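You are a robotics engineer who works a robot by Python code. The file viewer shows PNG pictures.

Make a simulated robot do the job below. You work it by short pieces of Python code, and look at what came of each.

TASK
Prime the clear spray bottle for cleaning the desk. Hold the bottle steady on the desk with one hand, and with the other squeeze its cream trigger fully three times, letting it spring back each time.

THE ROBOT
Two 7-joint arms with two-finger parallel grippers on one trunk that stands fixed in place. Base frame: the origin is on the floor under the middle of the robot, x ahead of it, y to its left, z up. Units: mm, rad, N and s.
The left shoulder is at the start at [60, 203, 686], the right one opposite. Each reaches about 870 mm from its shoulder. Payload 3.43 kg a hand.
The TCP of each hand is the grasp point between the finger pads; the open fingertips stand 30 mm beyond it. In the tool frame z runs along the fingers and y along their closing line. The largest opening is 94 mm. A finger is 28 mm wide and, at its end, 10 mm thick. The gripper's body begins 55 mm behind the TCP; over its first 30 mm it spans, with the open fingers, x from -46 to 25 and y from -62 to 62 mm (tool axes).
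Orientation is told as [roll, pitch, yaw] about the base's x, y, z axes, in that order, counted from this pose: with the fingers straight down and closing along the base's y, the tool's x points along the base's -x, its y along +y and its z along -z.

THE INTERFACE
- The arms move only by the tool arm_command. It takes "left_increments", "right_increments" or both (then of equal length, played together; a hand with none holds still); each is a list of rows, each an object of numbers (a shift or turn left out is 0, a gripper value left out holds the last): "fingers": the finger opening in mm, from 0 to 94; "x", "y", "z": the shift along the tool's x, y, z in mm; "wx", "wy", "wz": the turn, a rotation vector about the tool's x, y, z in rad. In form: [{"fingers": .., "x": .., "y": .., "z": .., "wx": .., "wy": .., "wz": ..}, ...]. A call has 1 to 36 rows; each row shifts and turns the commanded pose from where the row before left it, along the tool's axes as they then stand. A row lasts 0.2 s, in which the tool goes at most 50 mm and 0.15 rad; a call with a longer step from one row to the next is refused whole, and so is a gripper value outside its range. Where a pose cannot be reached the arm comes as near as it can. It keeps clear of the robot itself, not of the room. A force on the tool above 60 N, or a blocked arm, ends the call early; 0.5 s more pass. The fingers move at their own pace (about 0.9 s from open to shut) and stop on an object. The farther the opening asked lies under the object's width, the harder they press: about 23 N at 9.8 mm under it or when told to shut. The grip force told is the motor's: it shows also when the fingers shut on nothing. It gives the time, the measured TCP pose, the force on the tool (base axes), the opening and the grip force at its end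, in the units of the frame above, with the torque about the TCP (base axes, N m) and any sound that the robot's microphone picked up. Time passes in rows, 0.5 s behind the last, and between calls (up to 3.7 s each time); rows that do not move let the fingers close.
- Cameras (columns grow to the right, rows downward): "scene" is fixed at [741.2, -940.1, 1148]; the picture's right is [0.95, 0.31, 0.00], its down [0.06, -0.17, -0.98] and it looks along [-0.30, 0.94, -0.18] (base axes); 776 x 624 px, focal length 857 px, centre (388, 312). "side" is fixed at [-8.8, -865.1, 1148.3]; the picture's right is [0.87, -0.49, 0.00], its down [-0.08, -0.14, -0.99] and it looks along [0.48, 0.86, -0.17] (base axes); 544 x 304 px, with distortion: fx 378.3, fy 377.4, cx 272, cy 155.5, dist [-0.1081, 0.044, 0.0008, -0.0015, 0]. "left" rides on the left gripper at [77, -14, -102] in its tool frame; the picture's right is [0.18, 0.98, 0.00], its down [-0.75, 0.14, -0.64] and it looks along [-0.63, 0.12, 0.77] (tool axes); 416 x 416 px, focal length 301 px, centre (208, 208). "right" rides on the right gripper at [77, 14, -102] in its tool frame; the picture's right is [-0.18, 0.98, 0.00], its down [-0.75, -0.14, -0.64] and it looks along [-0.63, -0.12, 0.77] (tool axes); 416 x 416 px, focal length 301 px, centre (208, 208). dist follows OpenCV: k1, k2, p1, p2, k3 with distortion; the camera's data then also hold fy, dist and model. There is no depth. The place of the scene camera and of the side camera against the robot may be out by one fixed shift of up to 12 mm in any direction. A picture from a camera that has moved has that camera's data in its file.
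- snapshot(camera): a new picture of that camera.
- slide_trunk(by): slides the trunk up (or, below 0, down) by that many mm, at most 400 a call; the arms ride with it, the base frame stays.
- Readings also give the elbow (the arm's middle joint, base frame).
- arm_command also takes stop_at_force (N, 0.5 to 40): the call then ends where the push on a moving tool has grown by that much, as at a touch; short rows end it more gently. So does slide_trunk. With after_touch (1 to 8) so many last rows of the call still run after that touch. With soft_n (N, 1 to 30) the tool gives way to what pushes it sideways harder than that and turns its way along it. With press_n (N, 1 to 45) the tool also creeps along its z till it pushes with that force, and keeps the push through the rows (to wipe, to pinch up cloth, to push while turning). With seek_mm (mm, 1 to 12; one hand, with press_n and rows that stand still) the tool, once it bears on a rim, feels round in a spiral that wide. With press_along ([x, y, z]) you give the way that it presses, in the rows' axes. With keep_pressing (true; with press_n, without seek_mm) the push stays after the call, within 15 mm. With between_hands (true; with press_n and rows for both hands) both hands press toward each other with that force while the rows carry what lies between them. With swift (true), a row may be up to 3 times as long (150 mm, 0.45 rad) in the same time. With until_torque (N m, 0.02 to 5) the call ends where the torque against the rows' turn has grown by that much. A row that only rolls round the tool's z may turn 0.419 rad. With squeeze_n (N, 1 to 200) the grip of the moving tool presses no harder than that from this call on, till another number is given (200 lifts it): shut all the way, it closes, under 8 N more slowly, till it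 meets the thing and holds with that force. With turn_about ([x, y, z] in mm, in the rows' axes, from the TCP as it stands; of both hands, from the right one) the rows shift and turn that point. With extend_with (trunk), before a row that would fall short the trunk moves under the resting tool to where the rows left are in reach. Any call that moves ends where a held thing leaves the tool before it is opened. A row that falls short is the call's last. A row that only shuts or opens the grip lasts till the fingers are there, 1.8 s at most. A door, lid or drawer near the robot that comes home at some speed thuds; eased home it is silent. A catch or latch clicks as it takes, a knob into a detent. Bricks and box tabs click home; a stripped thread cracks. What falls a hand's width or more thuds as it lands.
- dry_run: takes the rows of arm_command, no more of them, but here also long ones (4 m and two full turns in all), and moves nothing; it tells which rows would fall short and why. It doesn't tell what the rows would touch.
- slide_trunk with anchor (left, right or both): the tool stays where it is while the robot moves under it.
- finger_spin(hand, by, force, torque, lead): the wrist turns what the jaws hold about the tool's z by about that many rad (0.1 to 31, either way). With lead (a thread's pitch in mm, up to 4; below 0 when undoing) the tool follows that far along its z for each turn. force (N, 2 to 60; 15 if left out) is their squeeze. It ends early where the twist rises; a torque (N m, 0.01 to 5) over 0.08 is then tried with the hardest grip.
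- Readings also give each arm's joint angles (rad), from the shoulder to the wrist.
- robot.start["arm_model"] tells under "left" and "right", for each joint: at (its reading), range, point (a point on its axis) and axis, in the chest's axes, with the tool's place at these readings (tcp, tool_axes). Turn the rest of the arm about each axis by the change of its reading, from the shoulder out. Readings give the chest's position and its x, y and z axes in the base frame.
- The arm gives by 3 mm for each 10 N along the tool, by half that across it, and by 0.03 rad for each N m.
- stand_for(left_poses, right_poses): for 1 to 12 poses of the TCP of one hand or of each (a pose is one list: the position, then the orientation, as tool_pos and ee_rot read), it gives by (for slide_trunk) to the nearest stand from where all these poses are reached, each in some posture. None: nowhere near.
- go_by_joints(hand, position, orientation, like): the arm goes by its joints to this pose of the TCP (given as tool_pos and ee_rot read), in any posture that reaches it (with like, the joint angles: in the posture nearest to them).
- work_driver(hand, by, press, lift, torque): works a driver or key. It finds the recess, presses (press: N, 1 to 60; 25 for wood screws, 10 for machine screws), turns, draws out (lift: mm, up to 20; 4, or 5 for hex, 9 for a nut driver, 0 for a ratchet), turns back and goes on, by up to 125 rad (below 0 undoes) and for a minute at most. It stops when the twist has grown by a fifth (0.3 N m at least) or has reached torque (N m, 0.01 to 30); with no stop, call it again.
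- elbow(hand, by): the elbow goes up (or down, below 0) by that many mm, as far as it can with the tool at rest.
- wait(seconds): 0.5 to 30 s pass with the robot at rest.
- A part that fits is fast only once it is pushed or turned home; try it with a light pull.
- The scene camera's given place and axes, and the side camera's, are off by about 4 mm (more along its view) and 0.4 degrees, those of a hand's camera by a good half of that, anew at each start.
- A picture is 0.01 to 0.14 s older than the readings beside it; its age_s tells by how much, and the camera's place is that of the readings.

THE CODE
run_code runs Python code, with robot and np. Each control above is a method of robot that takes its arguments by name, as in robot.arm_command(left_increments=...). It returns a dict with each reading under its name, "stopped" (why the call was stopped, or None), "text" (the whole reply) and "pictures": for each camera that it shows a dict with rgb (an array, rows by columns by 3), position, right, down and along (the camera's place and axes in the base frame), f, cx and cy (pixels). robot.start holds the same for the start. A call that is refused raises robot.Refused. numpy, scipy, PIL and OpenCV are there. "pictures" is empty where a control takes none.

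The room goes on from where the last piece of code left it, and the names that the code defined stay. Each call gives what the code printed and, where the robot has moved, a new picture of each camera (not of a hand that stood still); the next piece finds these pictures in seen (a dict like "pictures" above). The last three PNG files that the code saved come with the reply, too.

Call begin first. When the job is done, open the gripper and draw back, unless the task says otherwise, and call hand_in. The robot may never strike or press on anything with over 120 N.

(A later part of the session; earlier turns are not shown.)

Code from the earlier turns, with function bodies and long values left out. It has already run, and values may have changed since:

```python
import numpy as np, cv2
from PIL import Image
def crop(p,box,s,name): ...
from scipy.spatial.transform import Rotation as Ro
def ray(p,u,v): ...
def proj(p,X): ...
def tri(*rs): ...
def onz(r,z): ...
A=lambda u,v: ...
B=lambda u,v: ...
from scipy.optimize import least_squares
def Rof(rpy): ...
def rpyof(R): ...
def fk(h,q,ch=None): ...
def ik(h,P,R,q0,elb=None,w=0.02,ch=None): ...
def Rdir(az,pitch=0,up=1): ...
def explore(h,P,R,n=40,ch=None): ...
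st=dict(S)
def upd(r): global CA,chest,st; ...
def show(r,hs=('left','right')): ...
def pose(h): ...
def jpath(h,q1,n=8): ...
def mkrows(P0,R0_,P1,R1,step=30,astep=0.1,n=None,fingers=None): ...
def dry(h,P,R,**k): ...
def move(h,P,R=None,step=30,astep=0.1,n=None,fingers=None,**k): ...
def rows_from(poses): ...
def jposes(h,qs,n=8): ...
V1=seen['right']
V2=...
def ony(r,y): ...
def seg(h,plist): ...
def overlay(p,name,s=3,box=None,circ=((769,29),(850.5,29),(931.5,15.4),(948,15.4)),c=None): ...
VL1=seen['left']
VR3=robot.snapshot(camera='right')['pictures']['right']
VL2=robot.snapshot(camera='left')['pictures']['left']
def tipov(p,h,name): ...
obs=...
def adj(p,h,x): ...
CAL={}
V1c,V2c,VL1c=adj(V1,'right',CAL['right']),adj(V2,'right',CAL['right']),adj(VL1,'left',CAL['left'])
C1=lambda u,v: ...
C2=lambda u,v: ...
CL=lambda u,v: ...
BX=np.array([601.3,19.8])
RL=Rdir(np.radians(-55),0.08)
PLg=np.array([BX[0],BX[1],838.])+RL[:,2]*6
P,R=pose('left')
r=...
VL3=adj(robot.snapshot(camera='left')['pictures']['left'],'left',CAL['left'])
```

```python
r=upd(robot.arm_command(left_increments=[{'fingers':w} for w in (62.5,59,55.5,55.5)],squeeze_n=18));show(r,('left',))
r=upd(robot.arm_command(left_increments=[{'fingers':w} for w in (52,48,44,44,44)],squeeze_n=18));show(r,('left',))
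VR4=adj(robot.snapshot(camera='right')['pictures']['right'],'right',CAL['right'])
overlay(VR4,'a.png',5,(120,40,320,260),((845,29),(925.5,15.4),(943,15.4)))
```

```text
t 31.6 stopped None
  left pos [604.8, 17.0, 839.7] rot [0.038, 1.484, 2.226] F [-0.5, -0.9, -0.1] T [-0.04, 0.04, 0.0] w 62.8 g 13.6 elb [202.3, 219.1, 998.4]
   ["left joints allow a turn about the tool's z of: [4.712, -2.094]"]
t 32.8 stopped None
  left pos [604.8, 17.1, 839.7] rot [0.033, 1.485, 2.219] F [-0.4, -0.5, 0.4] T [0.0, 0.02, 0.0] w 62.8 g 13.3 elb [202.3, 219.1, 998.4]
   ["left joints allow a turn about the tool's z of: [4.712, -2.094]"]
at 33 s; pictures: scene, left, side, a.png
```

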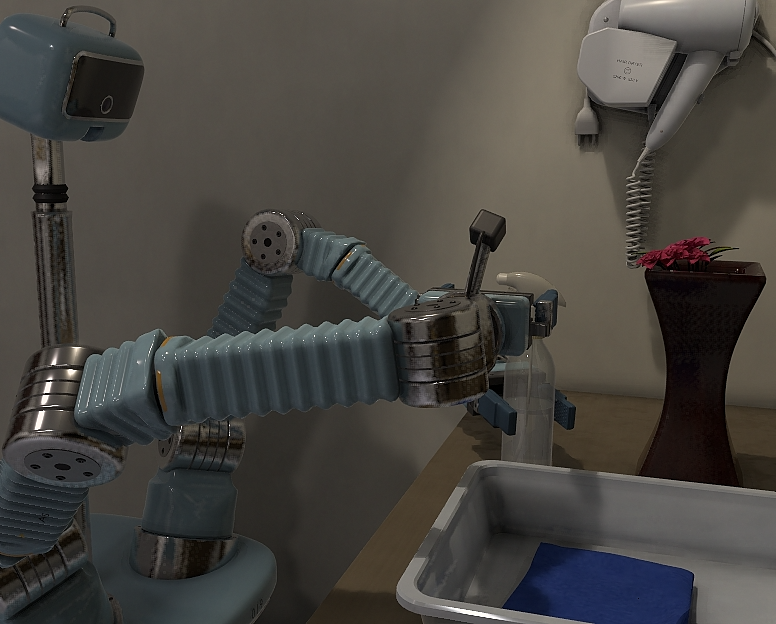

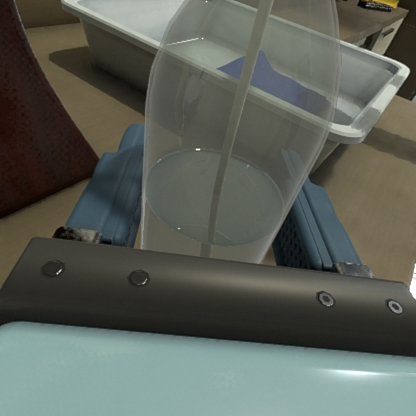

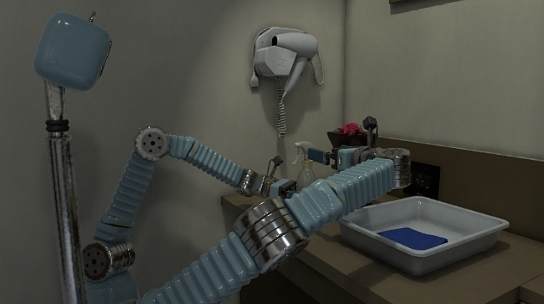

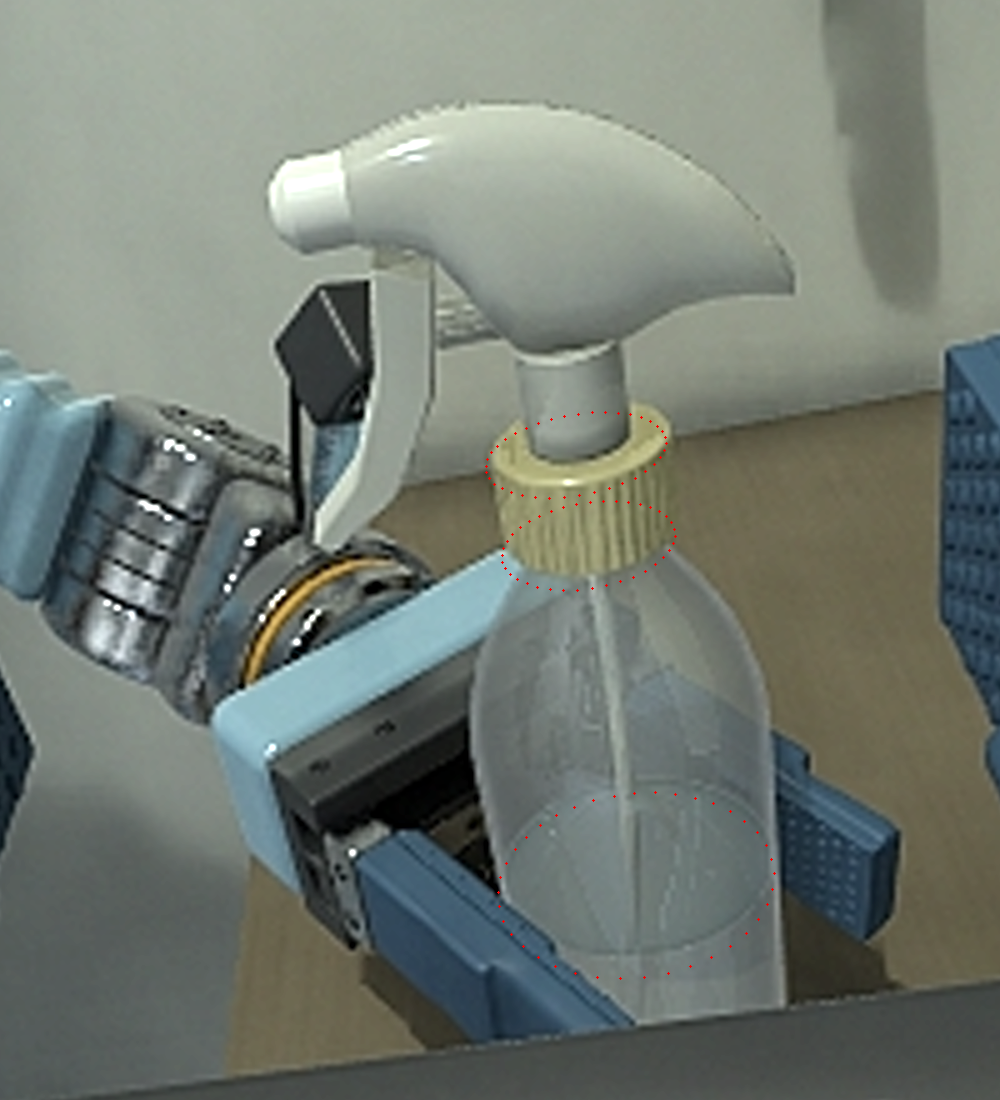

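```python
RR=Rdir(np.radians(89))
r=move('right',[585,-50,941.5],RR,step=15)
VR5=adj(robot.snapshot(camera='right')['pictures']['right'],'right',CAL['right'])
BX=np.array([602.2,21.5])
overlay(VR5,'a.png',4,(80,0,350,260),((925.5,15.4),(943,15.4)))
show(r)
```

```text
t 34.4 stopped None
  right pos [584.1, -51.1, 940.9] rot [0.856, 1.571, -0.734] F [0.5, -0.3, 0.1] T [0.05, -0.02, -0.03] w 94.1 g 0.0 elb [271.7, -349.7, 914.2]
   ["right joints allow a turn about the tool's z of: [1.396, -5.585]"]
t 34.4 stopped None
  left pos [604.9, 17.2, 839.7] rot [0.033, 1.488, 2.221] F [0.6, -0.3, -0.6] T [0.0, -0.04, 0.01] w 62.8 g 13.7 elb [202.3, 219.1, 998.4]
  right pos [584.1, -51.1, 940.9] rot [0.856, 1.571, -0.734] F [0.5, -0.3, 0.1] T [0.05, -0.02, -0.03] w 94.1 g 0.0 elb [271.7, -349.7, 914.2]
   ["right joints allow a turn about the tool's z of: [1.396, -5.585]"]
at 34 s; pictures: scene, right, side, a.png
```

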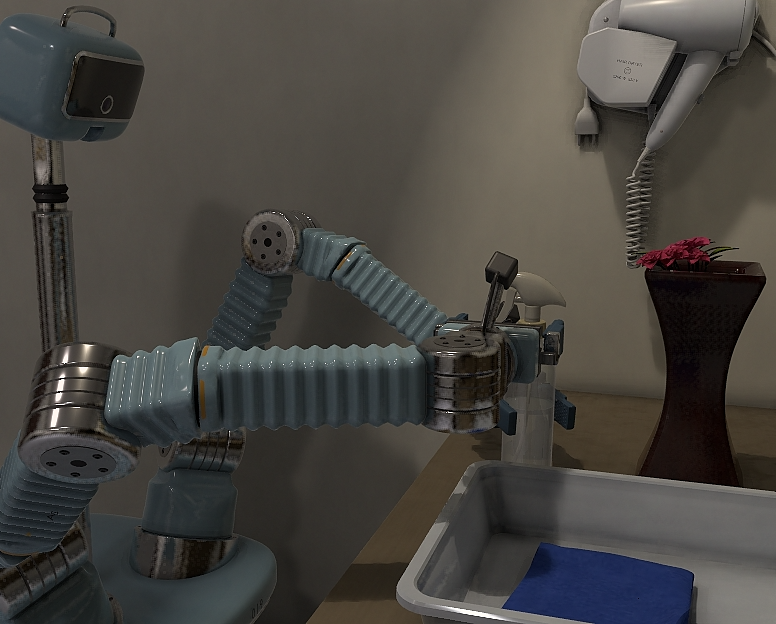

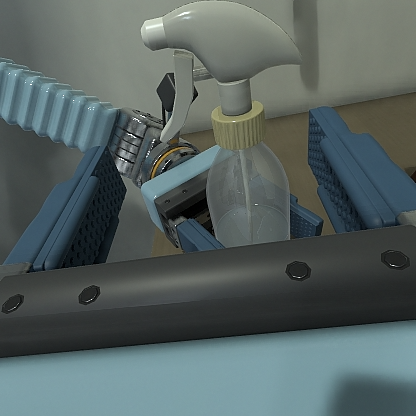

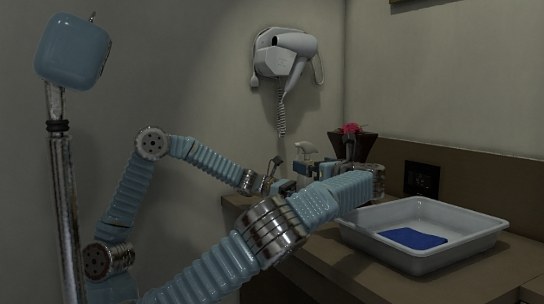

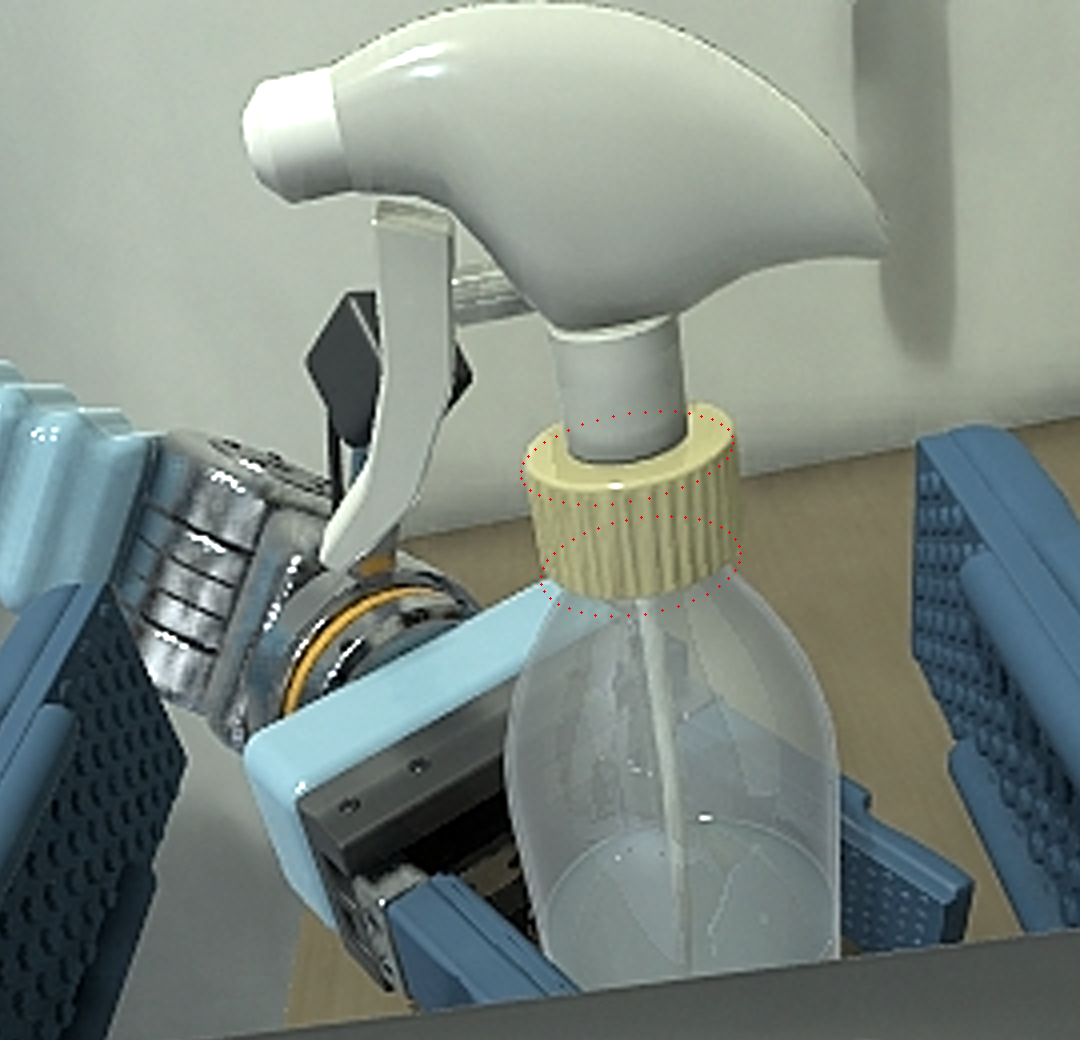

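```python
C5=lambda u,v:ray(VR5,80+u/4,v/4)
for n,uv,dy in [('tip',(322,555),-4),('tip b',(330,570),-6),('col L',(525,460),0),('col R',(735,425),0),('col near top',(630,490),-15.4),('col near bot',(640,597),-15.4),('tail',(886,252),0),('noz',(243,130),0),('neck top R',(680,315),0),('trig top',(412,215),-6)]:
    print(n,ony(C5(*uv),21.5+dy))
r=move('right',[586,6,942.5],RR,step=10,stop_at_force=3)
VR6=adj(robot.snapshot(camera='right')['pictures']['right'],'right',CAL['right'])
BX=np.array([602.8,21.5])
overlay(VR6,'a.png',4,(60,0,370,260),((927.7,15.4),(945,15.4)))
show(r)
```

```text
tip [555.62   17.5   937.897]
tip b [556.597  15.5   936.257]
col L [587.788  21.5   945.021]
col R [618.197  21.5   944.496]
col near top [601.727   6.1   944.66 ]
col near bot [601.204   6.1   928.344]
tail [639.156  21.5   963.924]
noz [561.131  21.5   992.761]
neck top R [611.864  21.5   961.037]
trig top [579.868  15.5   980.942]
t 37.0 stopped None
  right pos [585.7, 6.4, 942.4] rot [0.347, 1.57, -1.242] F [0.3, 0.1, -0.4] T [-0.02, 0.01, 0.0] w 94.1 g 0.0 elb [287.9, -324.5, 916.5]
   ["right joints allow a turn about the tool's z of: [1.396, -5.585]"]
t 37.0 stopped None
  left pos [604.8, 17.3, 839.7] rot [0.034, 1.486, 2.222] F [-0.1, 0.4, -0.4] T [-0.05, -0.03, -0.01] w 62.8 g 13.2 elb [202.3, 219.1, 998.4]
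  right pos [585.7, 6.4, 942.4] rot [0.347, 1.57, -1.242] F [0.3, 0.1, -0.4] T [-0.02, 0.01, 0.0] w 94.1 g 0.0 elb [287.9, -324.5, 916.5]
   ["right joints allow a turn about the tool's z of: [1.396, -5.585]"]
at 37 s; pictures: scene, right, side, a.png
```

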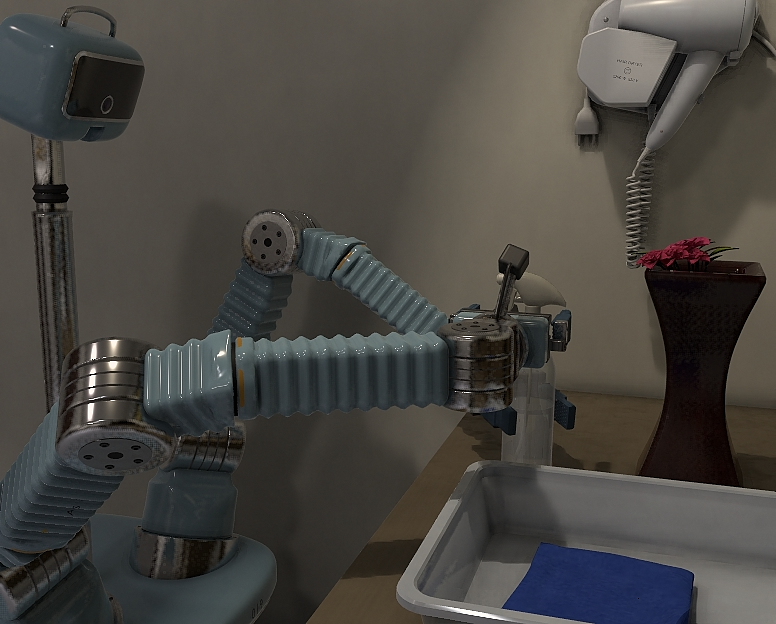

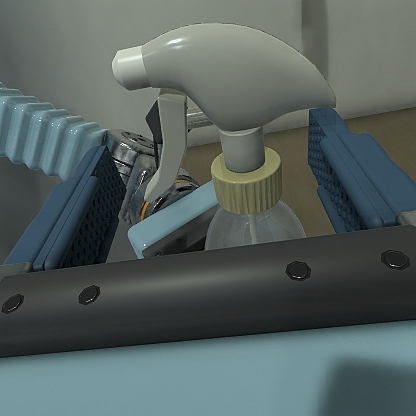

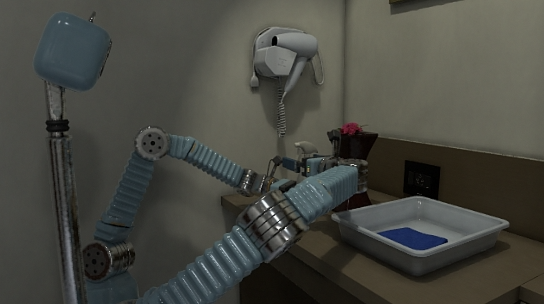

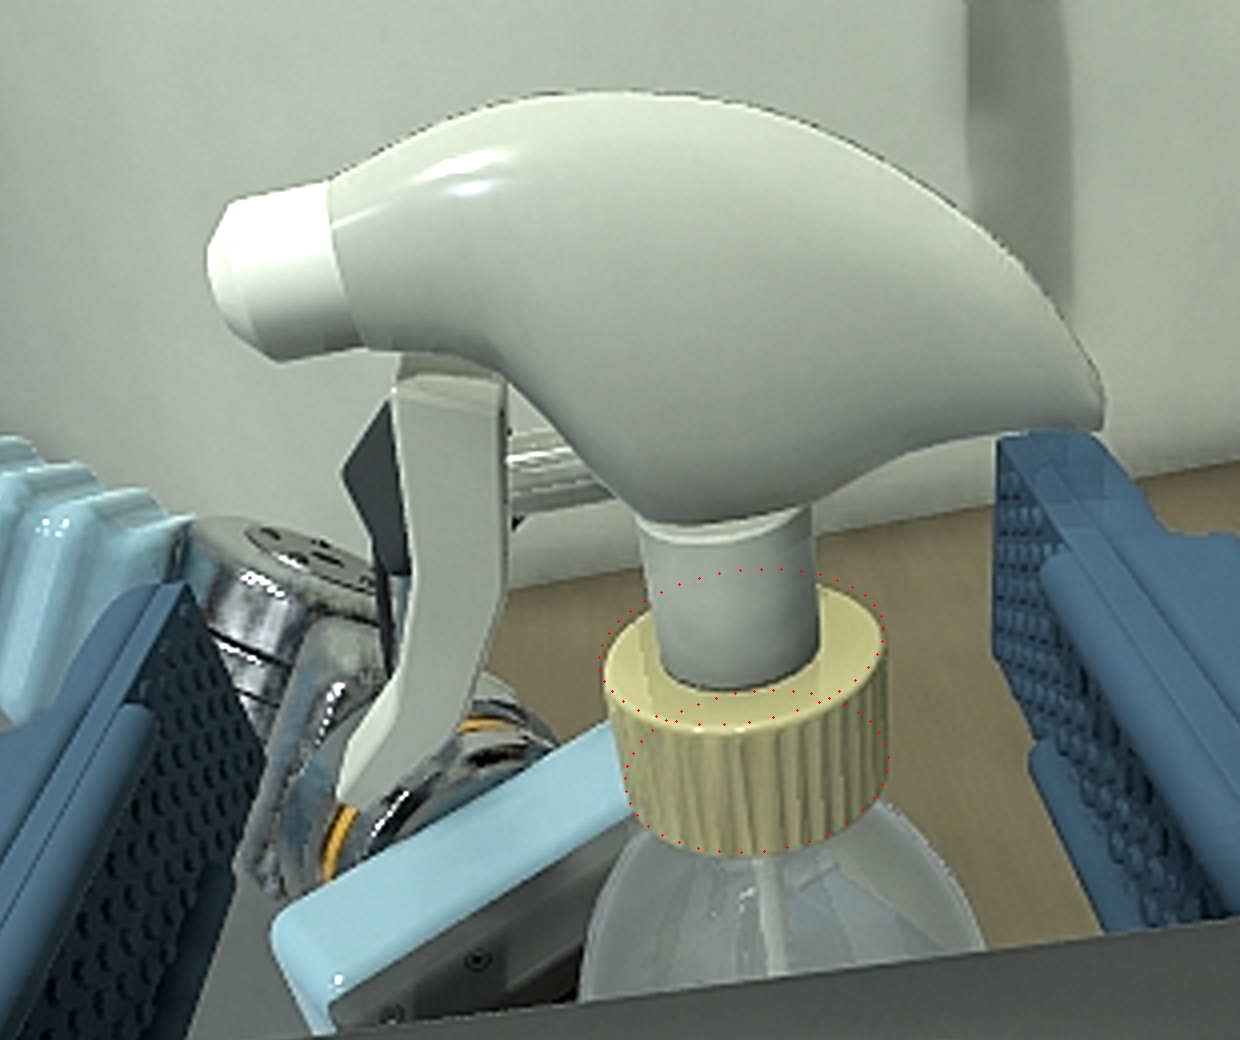

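```python
r=upd(robot.arm_command(right_increments=[{'fingers':w} for w in (86,78,72,68,68)]));show(r)
r=upd(robot.wait(seconds=1.0));show(r)
def rs(name,box=(60,0,370,260),s=4):
    p=robot.snapshot(camera='right')['pictures']['right']
    im=cv2.resize(p['rgb'],None,fx=s,fy=s,interpolation=cv2.INTER_CUBIC)
    im=np.clip(im.astype(float)*1.3,0,255).astype(np.uint8)
    Image.fromarray(im[box[1]*s:box[3]*s,box[0]*s:box[2]*s]).save(name)
    return adj(p,'right',CAL['right'])
REST=rs('a.png')
```

```text
t 38.6 stopped None
  left pos [604.8, 17.3, 839.7] rot [0.034, 1.487, 2.218] F [-0.4, -0.5, 0.7] T [0.01, 0.01, -0.04] w 62.8 g 13.6 elb [202.3, 219.1, 998.4]
  right pos [585.7, 6.5, 942.6] rot [-1.158, 1.568, -2.747] F [0.3, 0.7, -0.2] T [0.0, 0.0, 0.03] w 68.0 g 0.0 elb [288.0, -322.3, 914.0]
   ["right joints allow a turn about the tool's z of: [1.396, -5.585]"]
t 39.6 stopped None
  left pos [604.8, 17.3, 839.7] rot [0.034, 1.487, 2.218] F [-0.3, 1.0, 0.1] T [0.01, -0.05, 0.01] w 62.8 g 14.0 elb [202.3, 219.1, 998.4]
  right pos [585.6, 6.5, 942.7] rot [-1.135, 1.568, -2.721] F [-0.5, 0.3, 0.1] T [0.01, 0.01, 0.02] w 68.0 g 0.1 elb [288.0, -322.3, 914.0]
at 40 s; pictures: scene, right, side, a.png
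```

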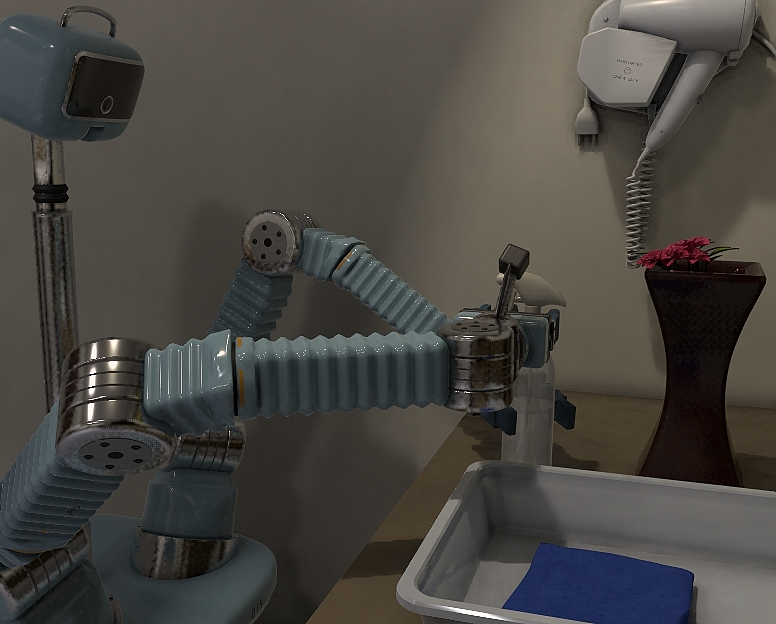

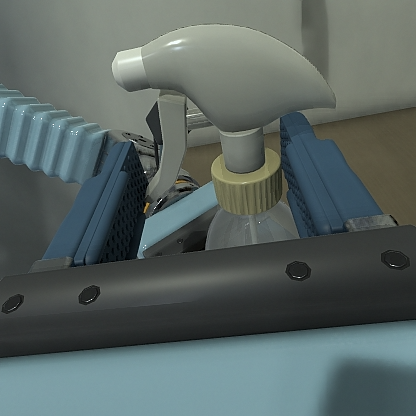

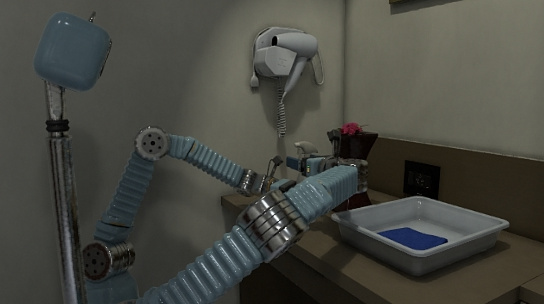

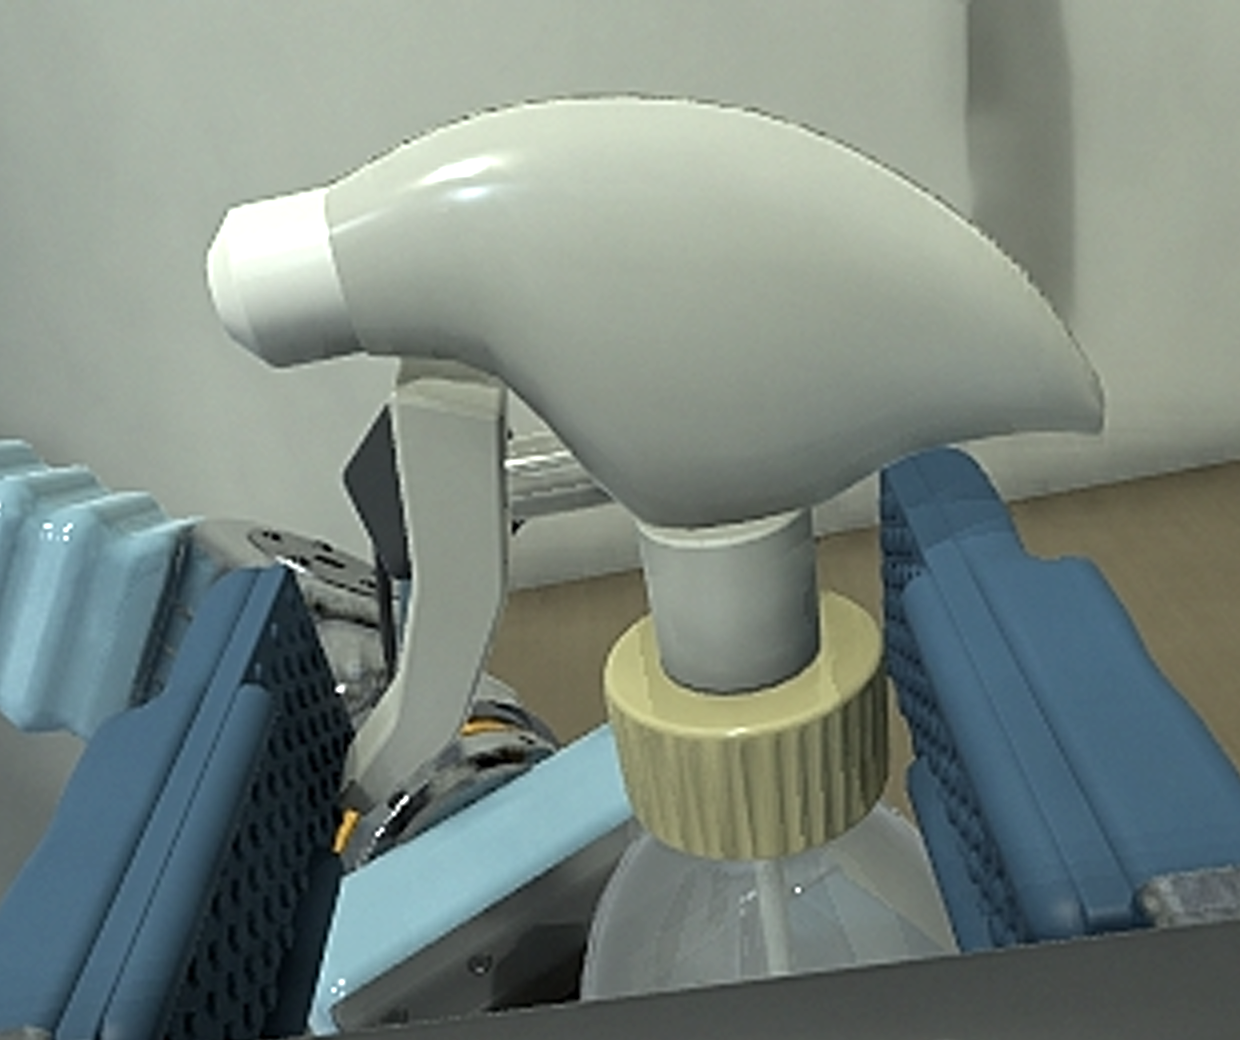

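```python
XR=618.2
cc=585.6   # commanded centre
def sq(wcmd,wexp):
    global cc
    c=XR-wexp/2
    r=upd(robot.arm_command(right_increments=[{'fingers':float(wcmd),'y':float(c-cc)},{'fingers':float(wcmd)}]));cc=c
    ex=[l for l in r['text'].split('\n') if not l.startswith(('left_','right_','clock','trunk travel','chest','right joints','left joints'))]
    print('cmd',wcmd,'w',r['right_width'],'g',r['right_grasp_force'],'pos',r['right_tool_pos'],'F',r['right_contact_force'],'| L',r['left_tool_pos'],r['left_contact_force'],r['left_width'],r['left_grasp_force'],r['stopped'],ex)
    return r
r=sq(64,64)
for w in (60,56,52):
    r=sq(w,st['right_width']-3.0)
    if abs(r['right_contact_force'][0])>5 or r['stopped']: break
H1=rs('a.png')
```

```text
cmd 64 w 64.1 g 0.5 pos [585.4, 7.4, 943.2] F [-0.5, -0.2, -0.3] | L [604.9, 17.3, 839.7] [0.0, 0.0, -0.8] 62.8 13.5 None []
cmd 60 w 61.9 g 4.3 pos [588.3, 7.8, 944.1] F [-1.3, -0.2, 1.5] | L [605.1, 17.3, 839.8] [2.5, 0.3, -0.1] 62.8 14.1 None []
cmd 56 w 58.4 g 5.6 pos [588.3, 6.5, 942.9] F [-0.9, -0.7, -0.1] | L [605.1, 17.5, 839.8] [1.5, 1.4, -0.3] 62.8 14.2 None []
cmd 52 w 54.9 g 5.8 pos [590.1, 8.5, 943.2] F [-2.4, -0.9, 1.0] | L [605.0, 17.3, 839.8] [1.1, 0.9, 0.2] 62.8 13.3 None ['heard: click']
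at 42 s; pictures: scene, right, left, side, a.png
```

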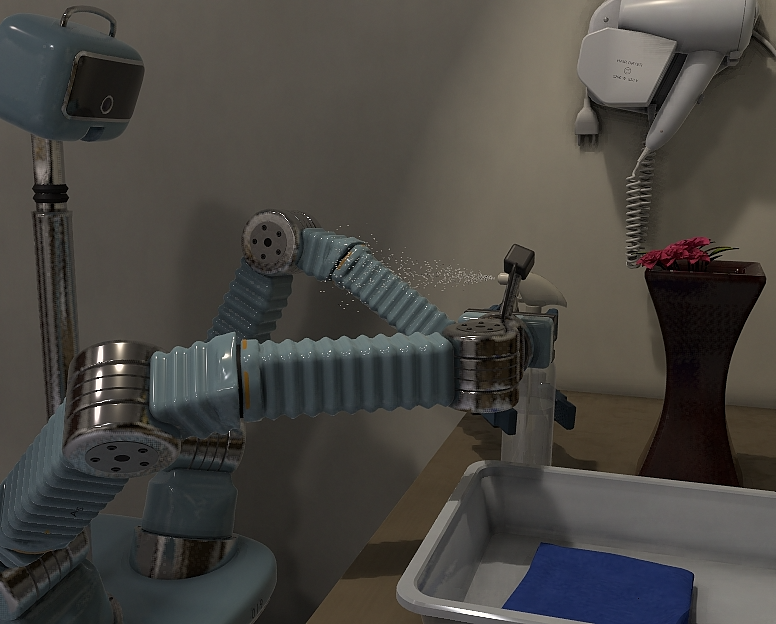

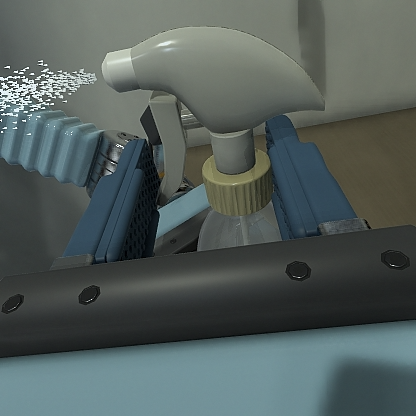

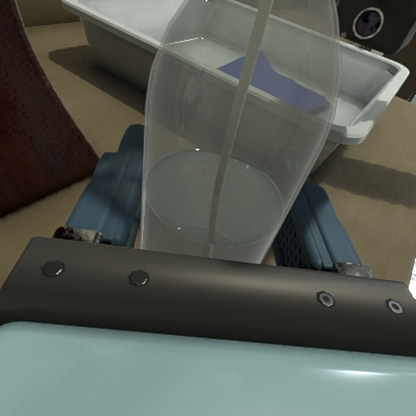

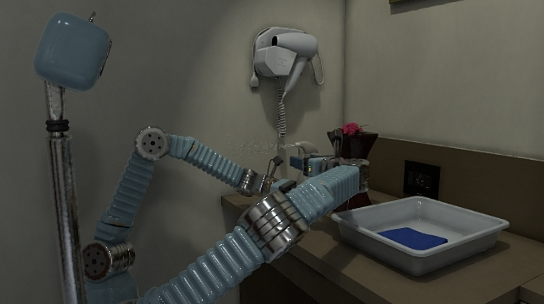

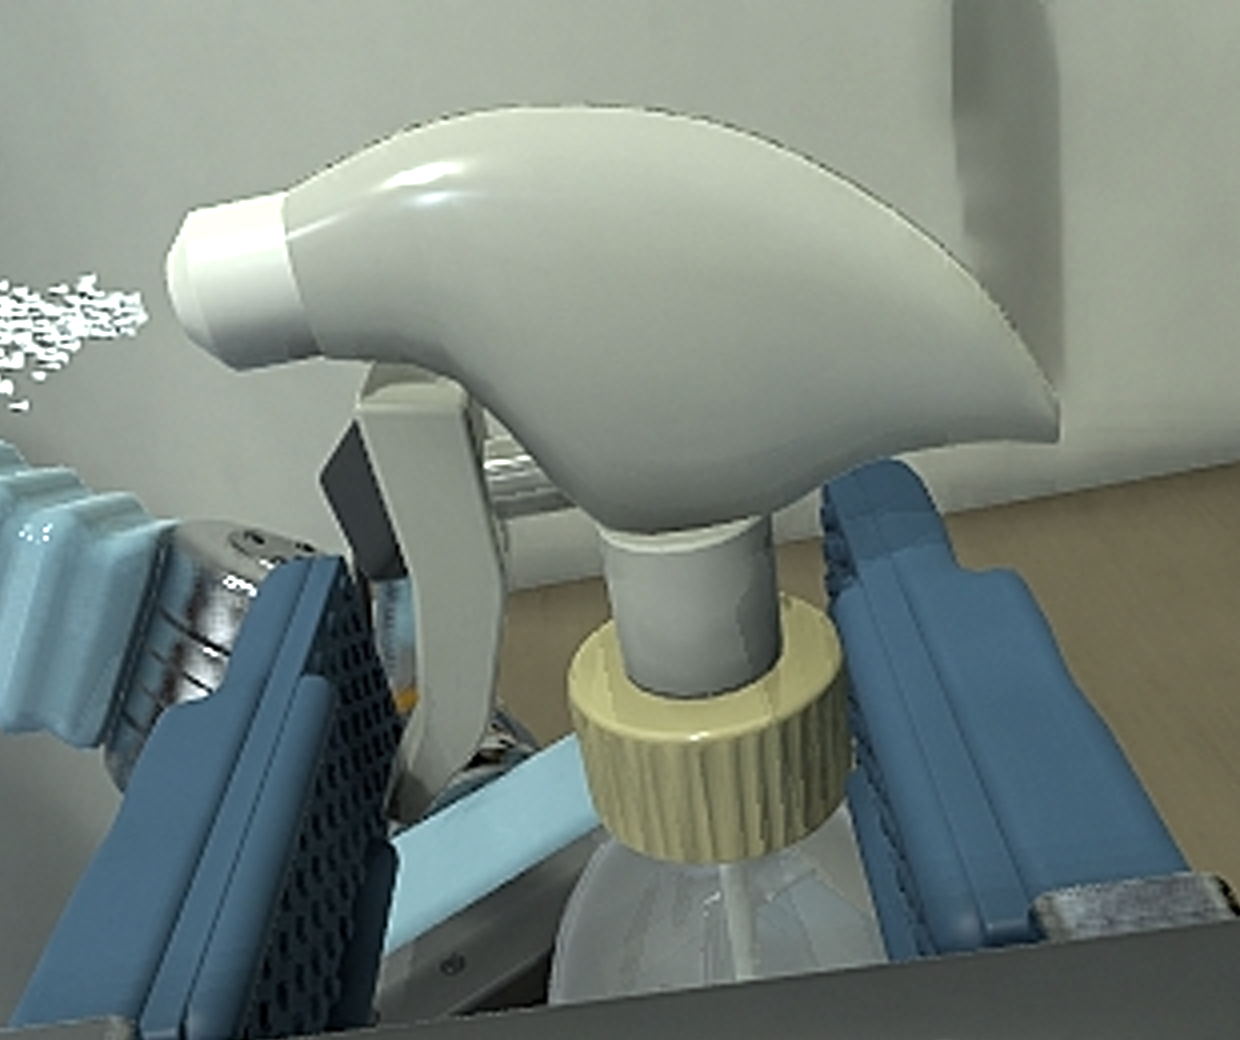

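```python
XR=617.4
wp=st['right_width']
for w in (48,44,40,36):
    r=sq(w,st['right_width']-(2.0 if w==48 or wp-st['right_width']>2 else 0.3)) if True else None
    if abs(r['right_contact_force'][0])>6 or r['stopped'] or r['right_grasp_force']>15: break
    wp=wprev if 'wprev' in globals() else wp
    wprev=r['right_width']
F1=rs('a.png')
```

```text
cmd 48 w 51.0 g 7.0 pos [591.8, 7.6, 943.5] F [0.2, 0.2, 1.4] | L [604.6, 17.2, 839.7] [-0.6, -1.3, -0.3] 62.8 13.5 None []
cmd 44 w 47.9 g 8.6 pos [593.4, 8.0, 944.0] F [0.4, 0.5, 3.5] | L [604.7, 17.2, 839.7] [-1.0, -1.3, -1.2] 62.8 13.4 None []
cmd 40 w 46.7 g 16.1 pos [593.9, 8.0, 944.0] F [-1.3, 0.3, 2.6] | L [604.8, 17.3, 839.7] [0.6, -0.3, 0.5] 62.8 14.2 None []
at 44 s; pictures: scene, right, left, side, a.png
```

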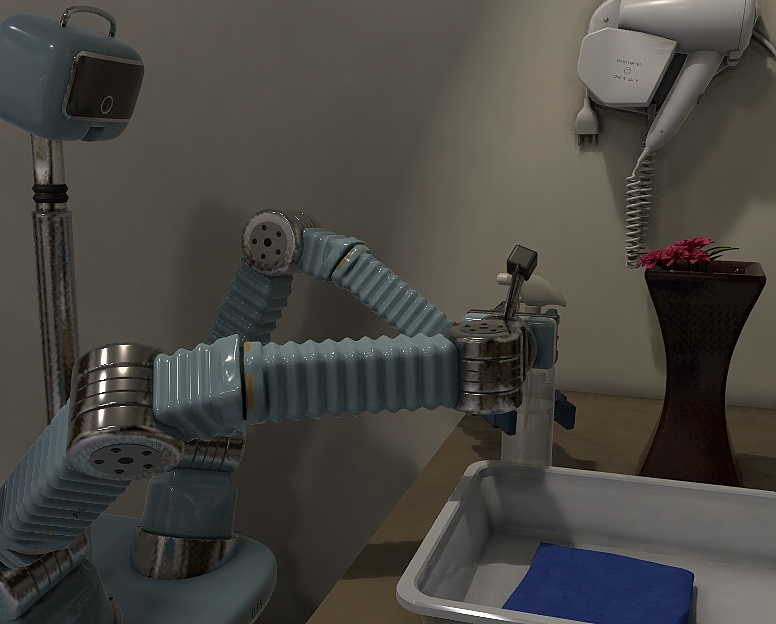

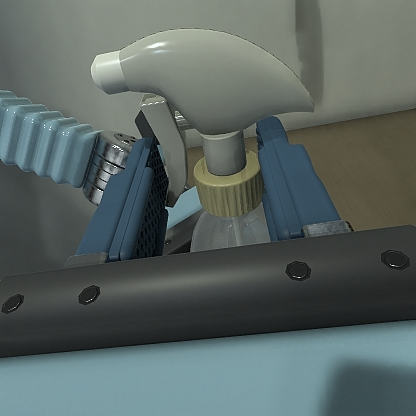

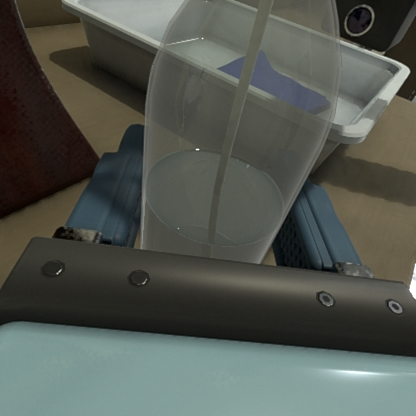

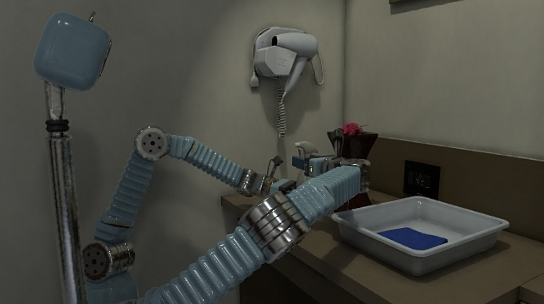

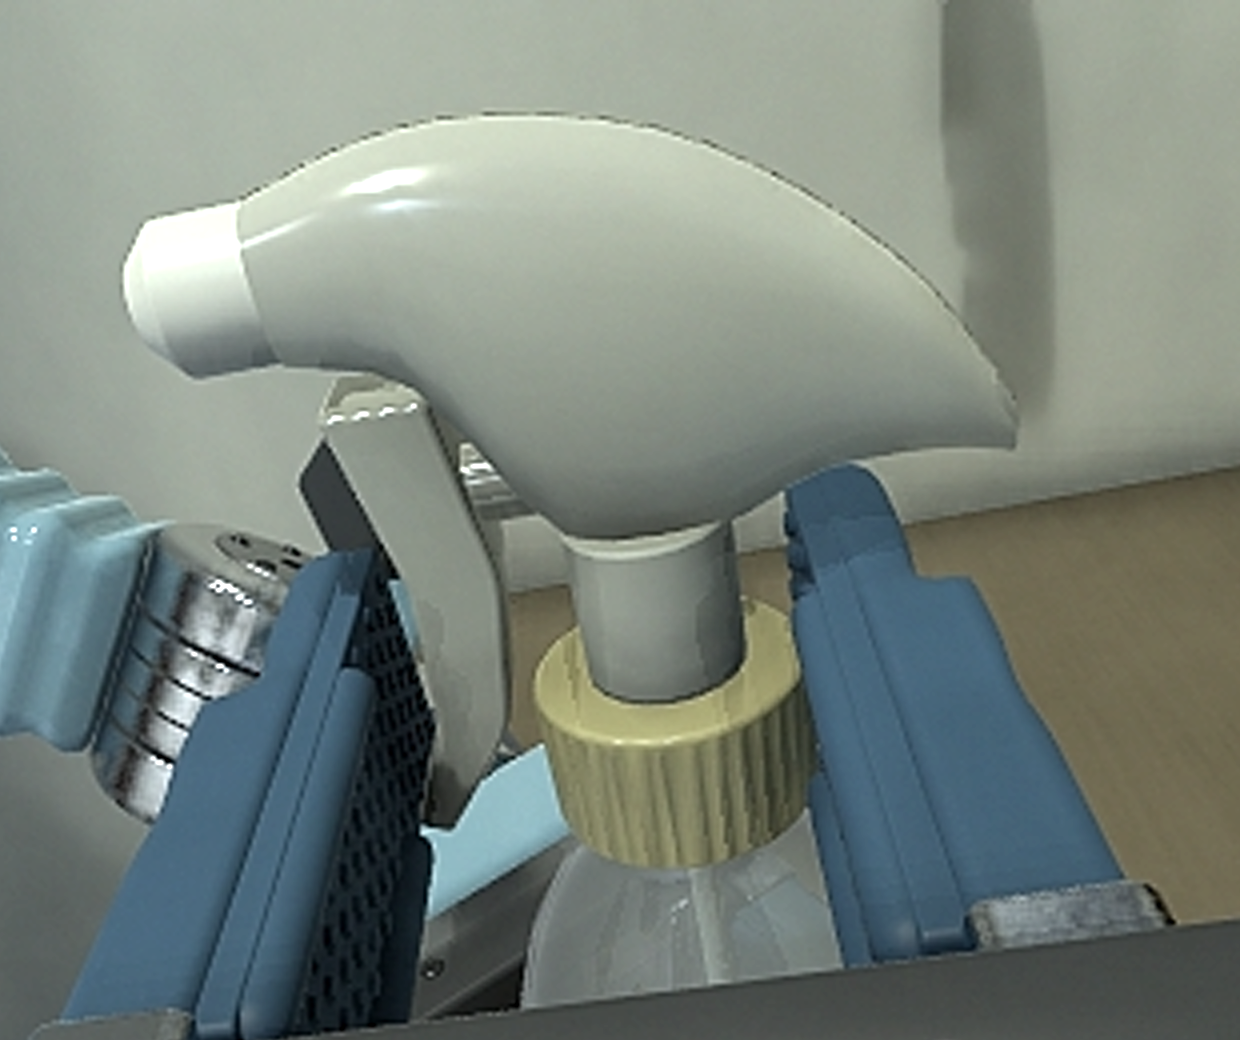

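```python
r=sq(37,46.4)
F1b=rs('a.png')
def stroke(seq):
    global cc
    rows=[]
    for wc,we in seq:
        c=XR-we/2;rows.append({'fingers':float(wc),'y':float(c-cc)});cc=c
    rows.append({'fingers':float(seq[-1][0])})
    r=upd(robot.arm_command(right_increments=rows));show(r);return r
r=stroke([(43,47.5),(47,51),(51,54),(55,57.5),(59,61),(63,63.5),(67,65),(71,67.5)])
r=upd(robot.wait(seconds=1.0));show(r)
B1=rs('b.png')
```

```text
cmd 37 w 46.5 g 22.9 pos [594.3, 6.2, 942.7] F [-0.6, 0.3, 2.8] | L [604.9, 17.2, 839.7] [0.8, -1.3, -0.1] 62.8 13.9 None []
t 46.3 stopped None
  left pos [604.3, 17.4, 839.6] rot [-0.004, 1.493, 2.185] F [0.5, 0.0, 2.7] T [-0.03, -0.13, -0.05] w 62.8 g 13.6 elb [202.3, 219.1, 998.4]
  right pos [584.0, 6.5, 942.3] rot [-0.996, 1.568, -2.582] F [0.1, 0.2, 0.6] T [-0.02, 0.02, 0.0] w 70.6 g 0.1 elb [288.9, -323.6, 916.1]
   ["right joints allow a turn about the tool's z of: [1.396, -5.585]"]
t 47.3 stopped None
  left pos [604.3, 17.5, 839.6] rot [-0.001, 1.493, 2.185] F [0.1, -0.1, 2.5] T [-0.03, -0.13, -0.02] w 62.8 g 14.0 elb [202.3, 219.1, 998.4]
  right pos [584.1, 6.4, 942.4] rot [-0.943, 1.567, -2.529] F [-0.1, -1.1, -0.9] T [0.0, -0.04, -0.03] w 70.6 g 0.2 elb [288.9, -323.6, 916.1]
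at 47 s; pictures: scene, right, side, a.png, b.png
```

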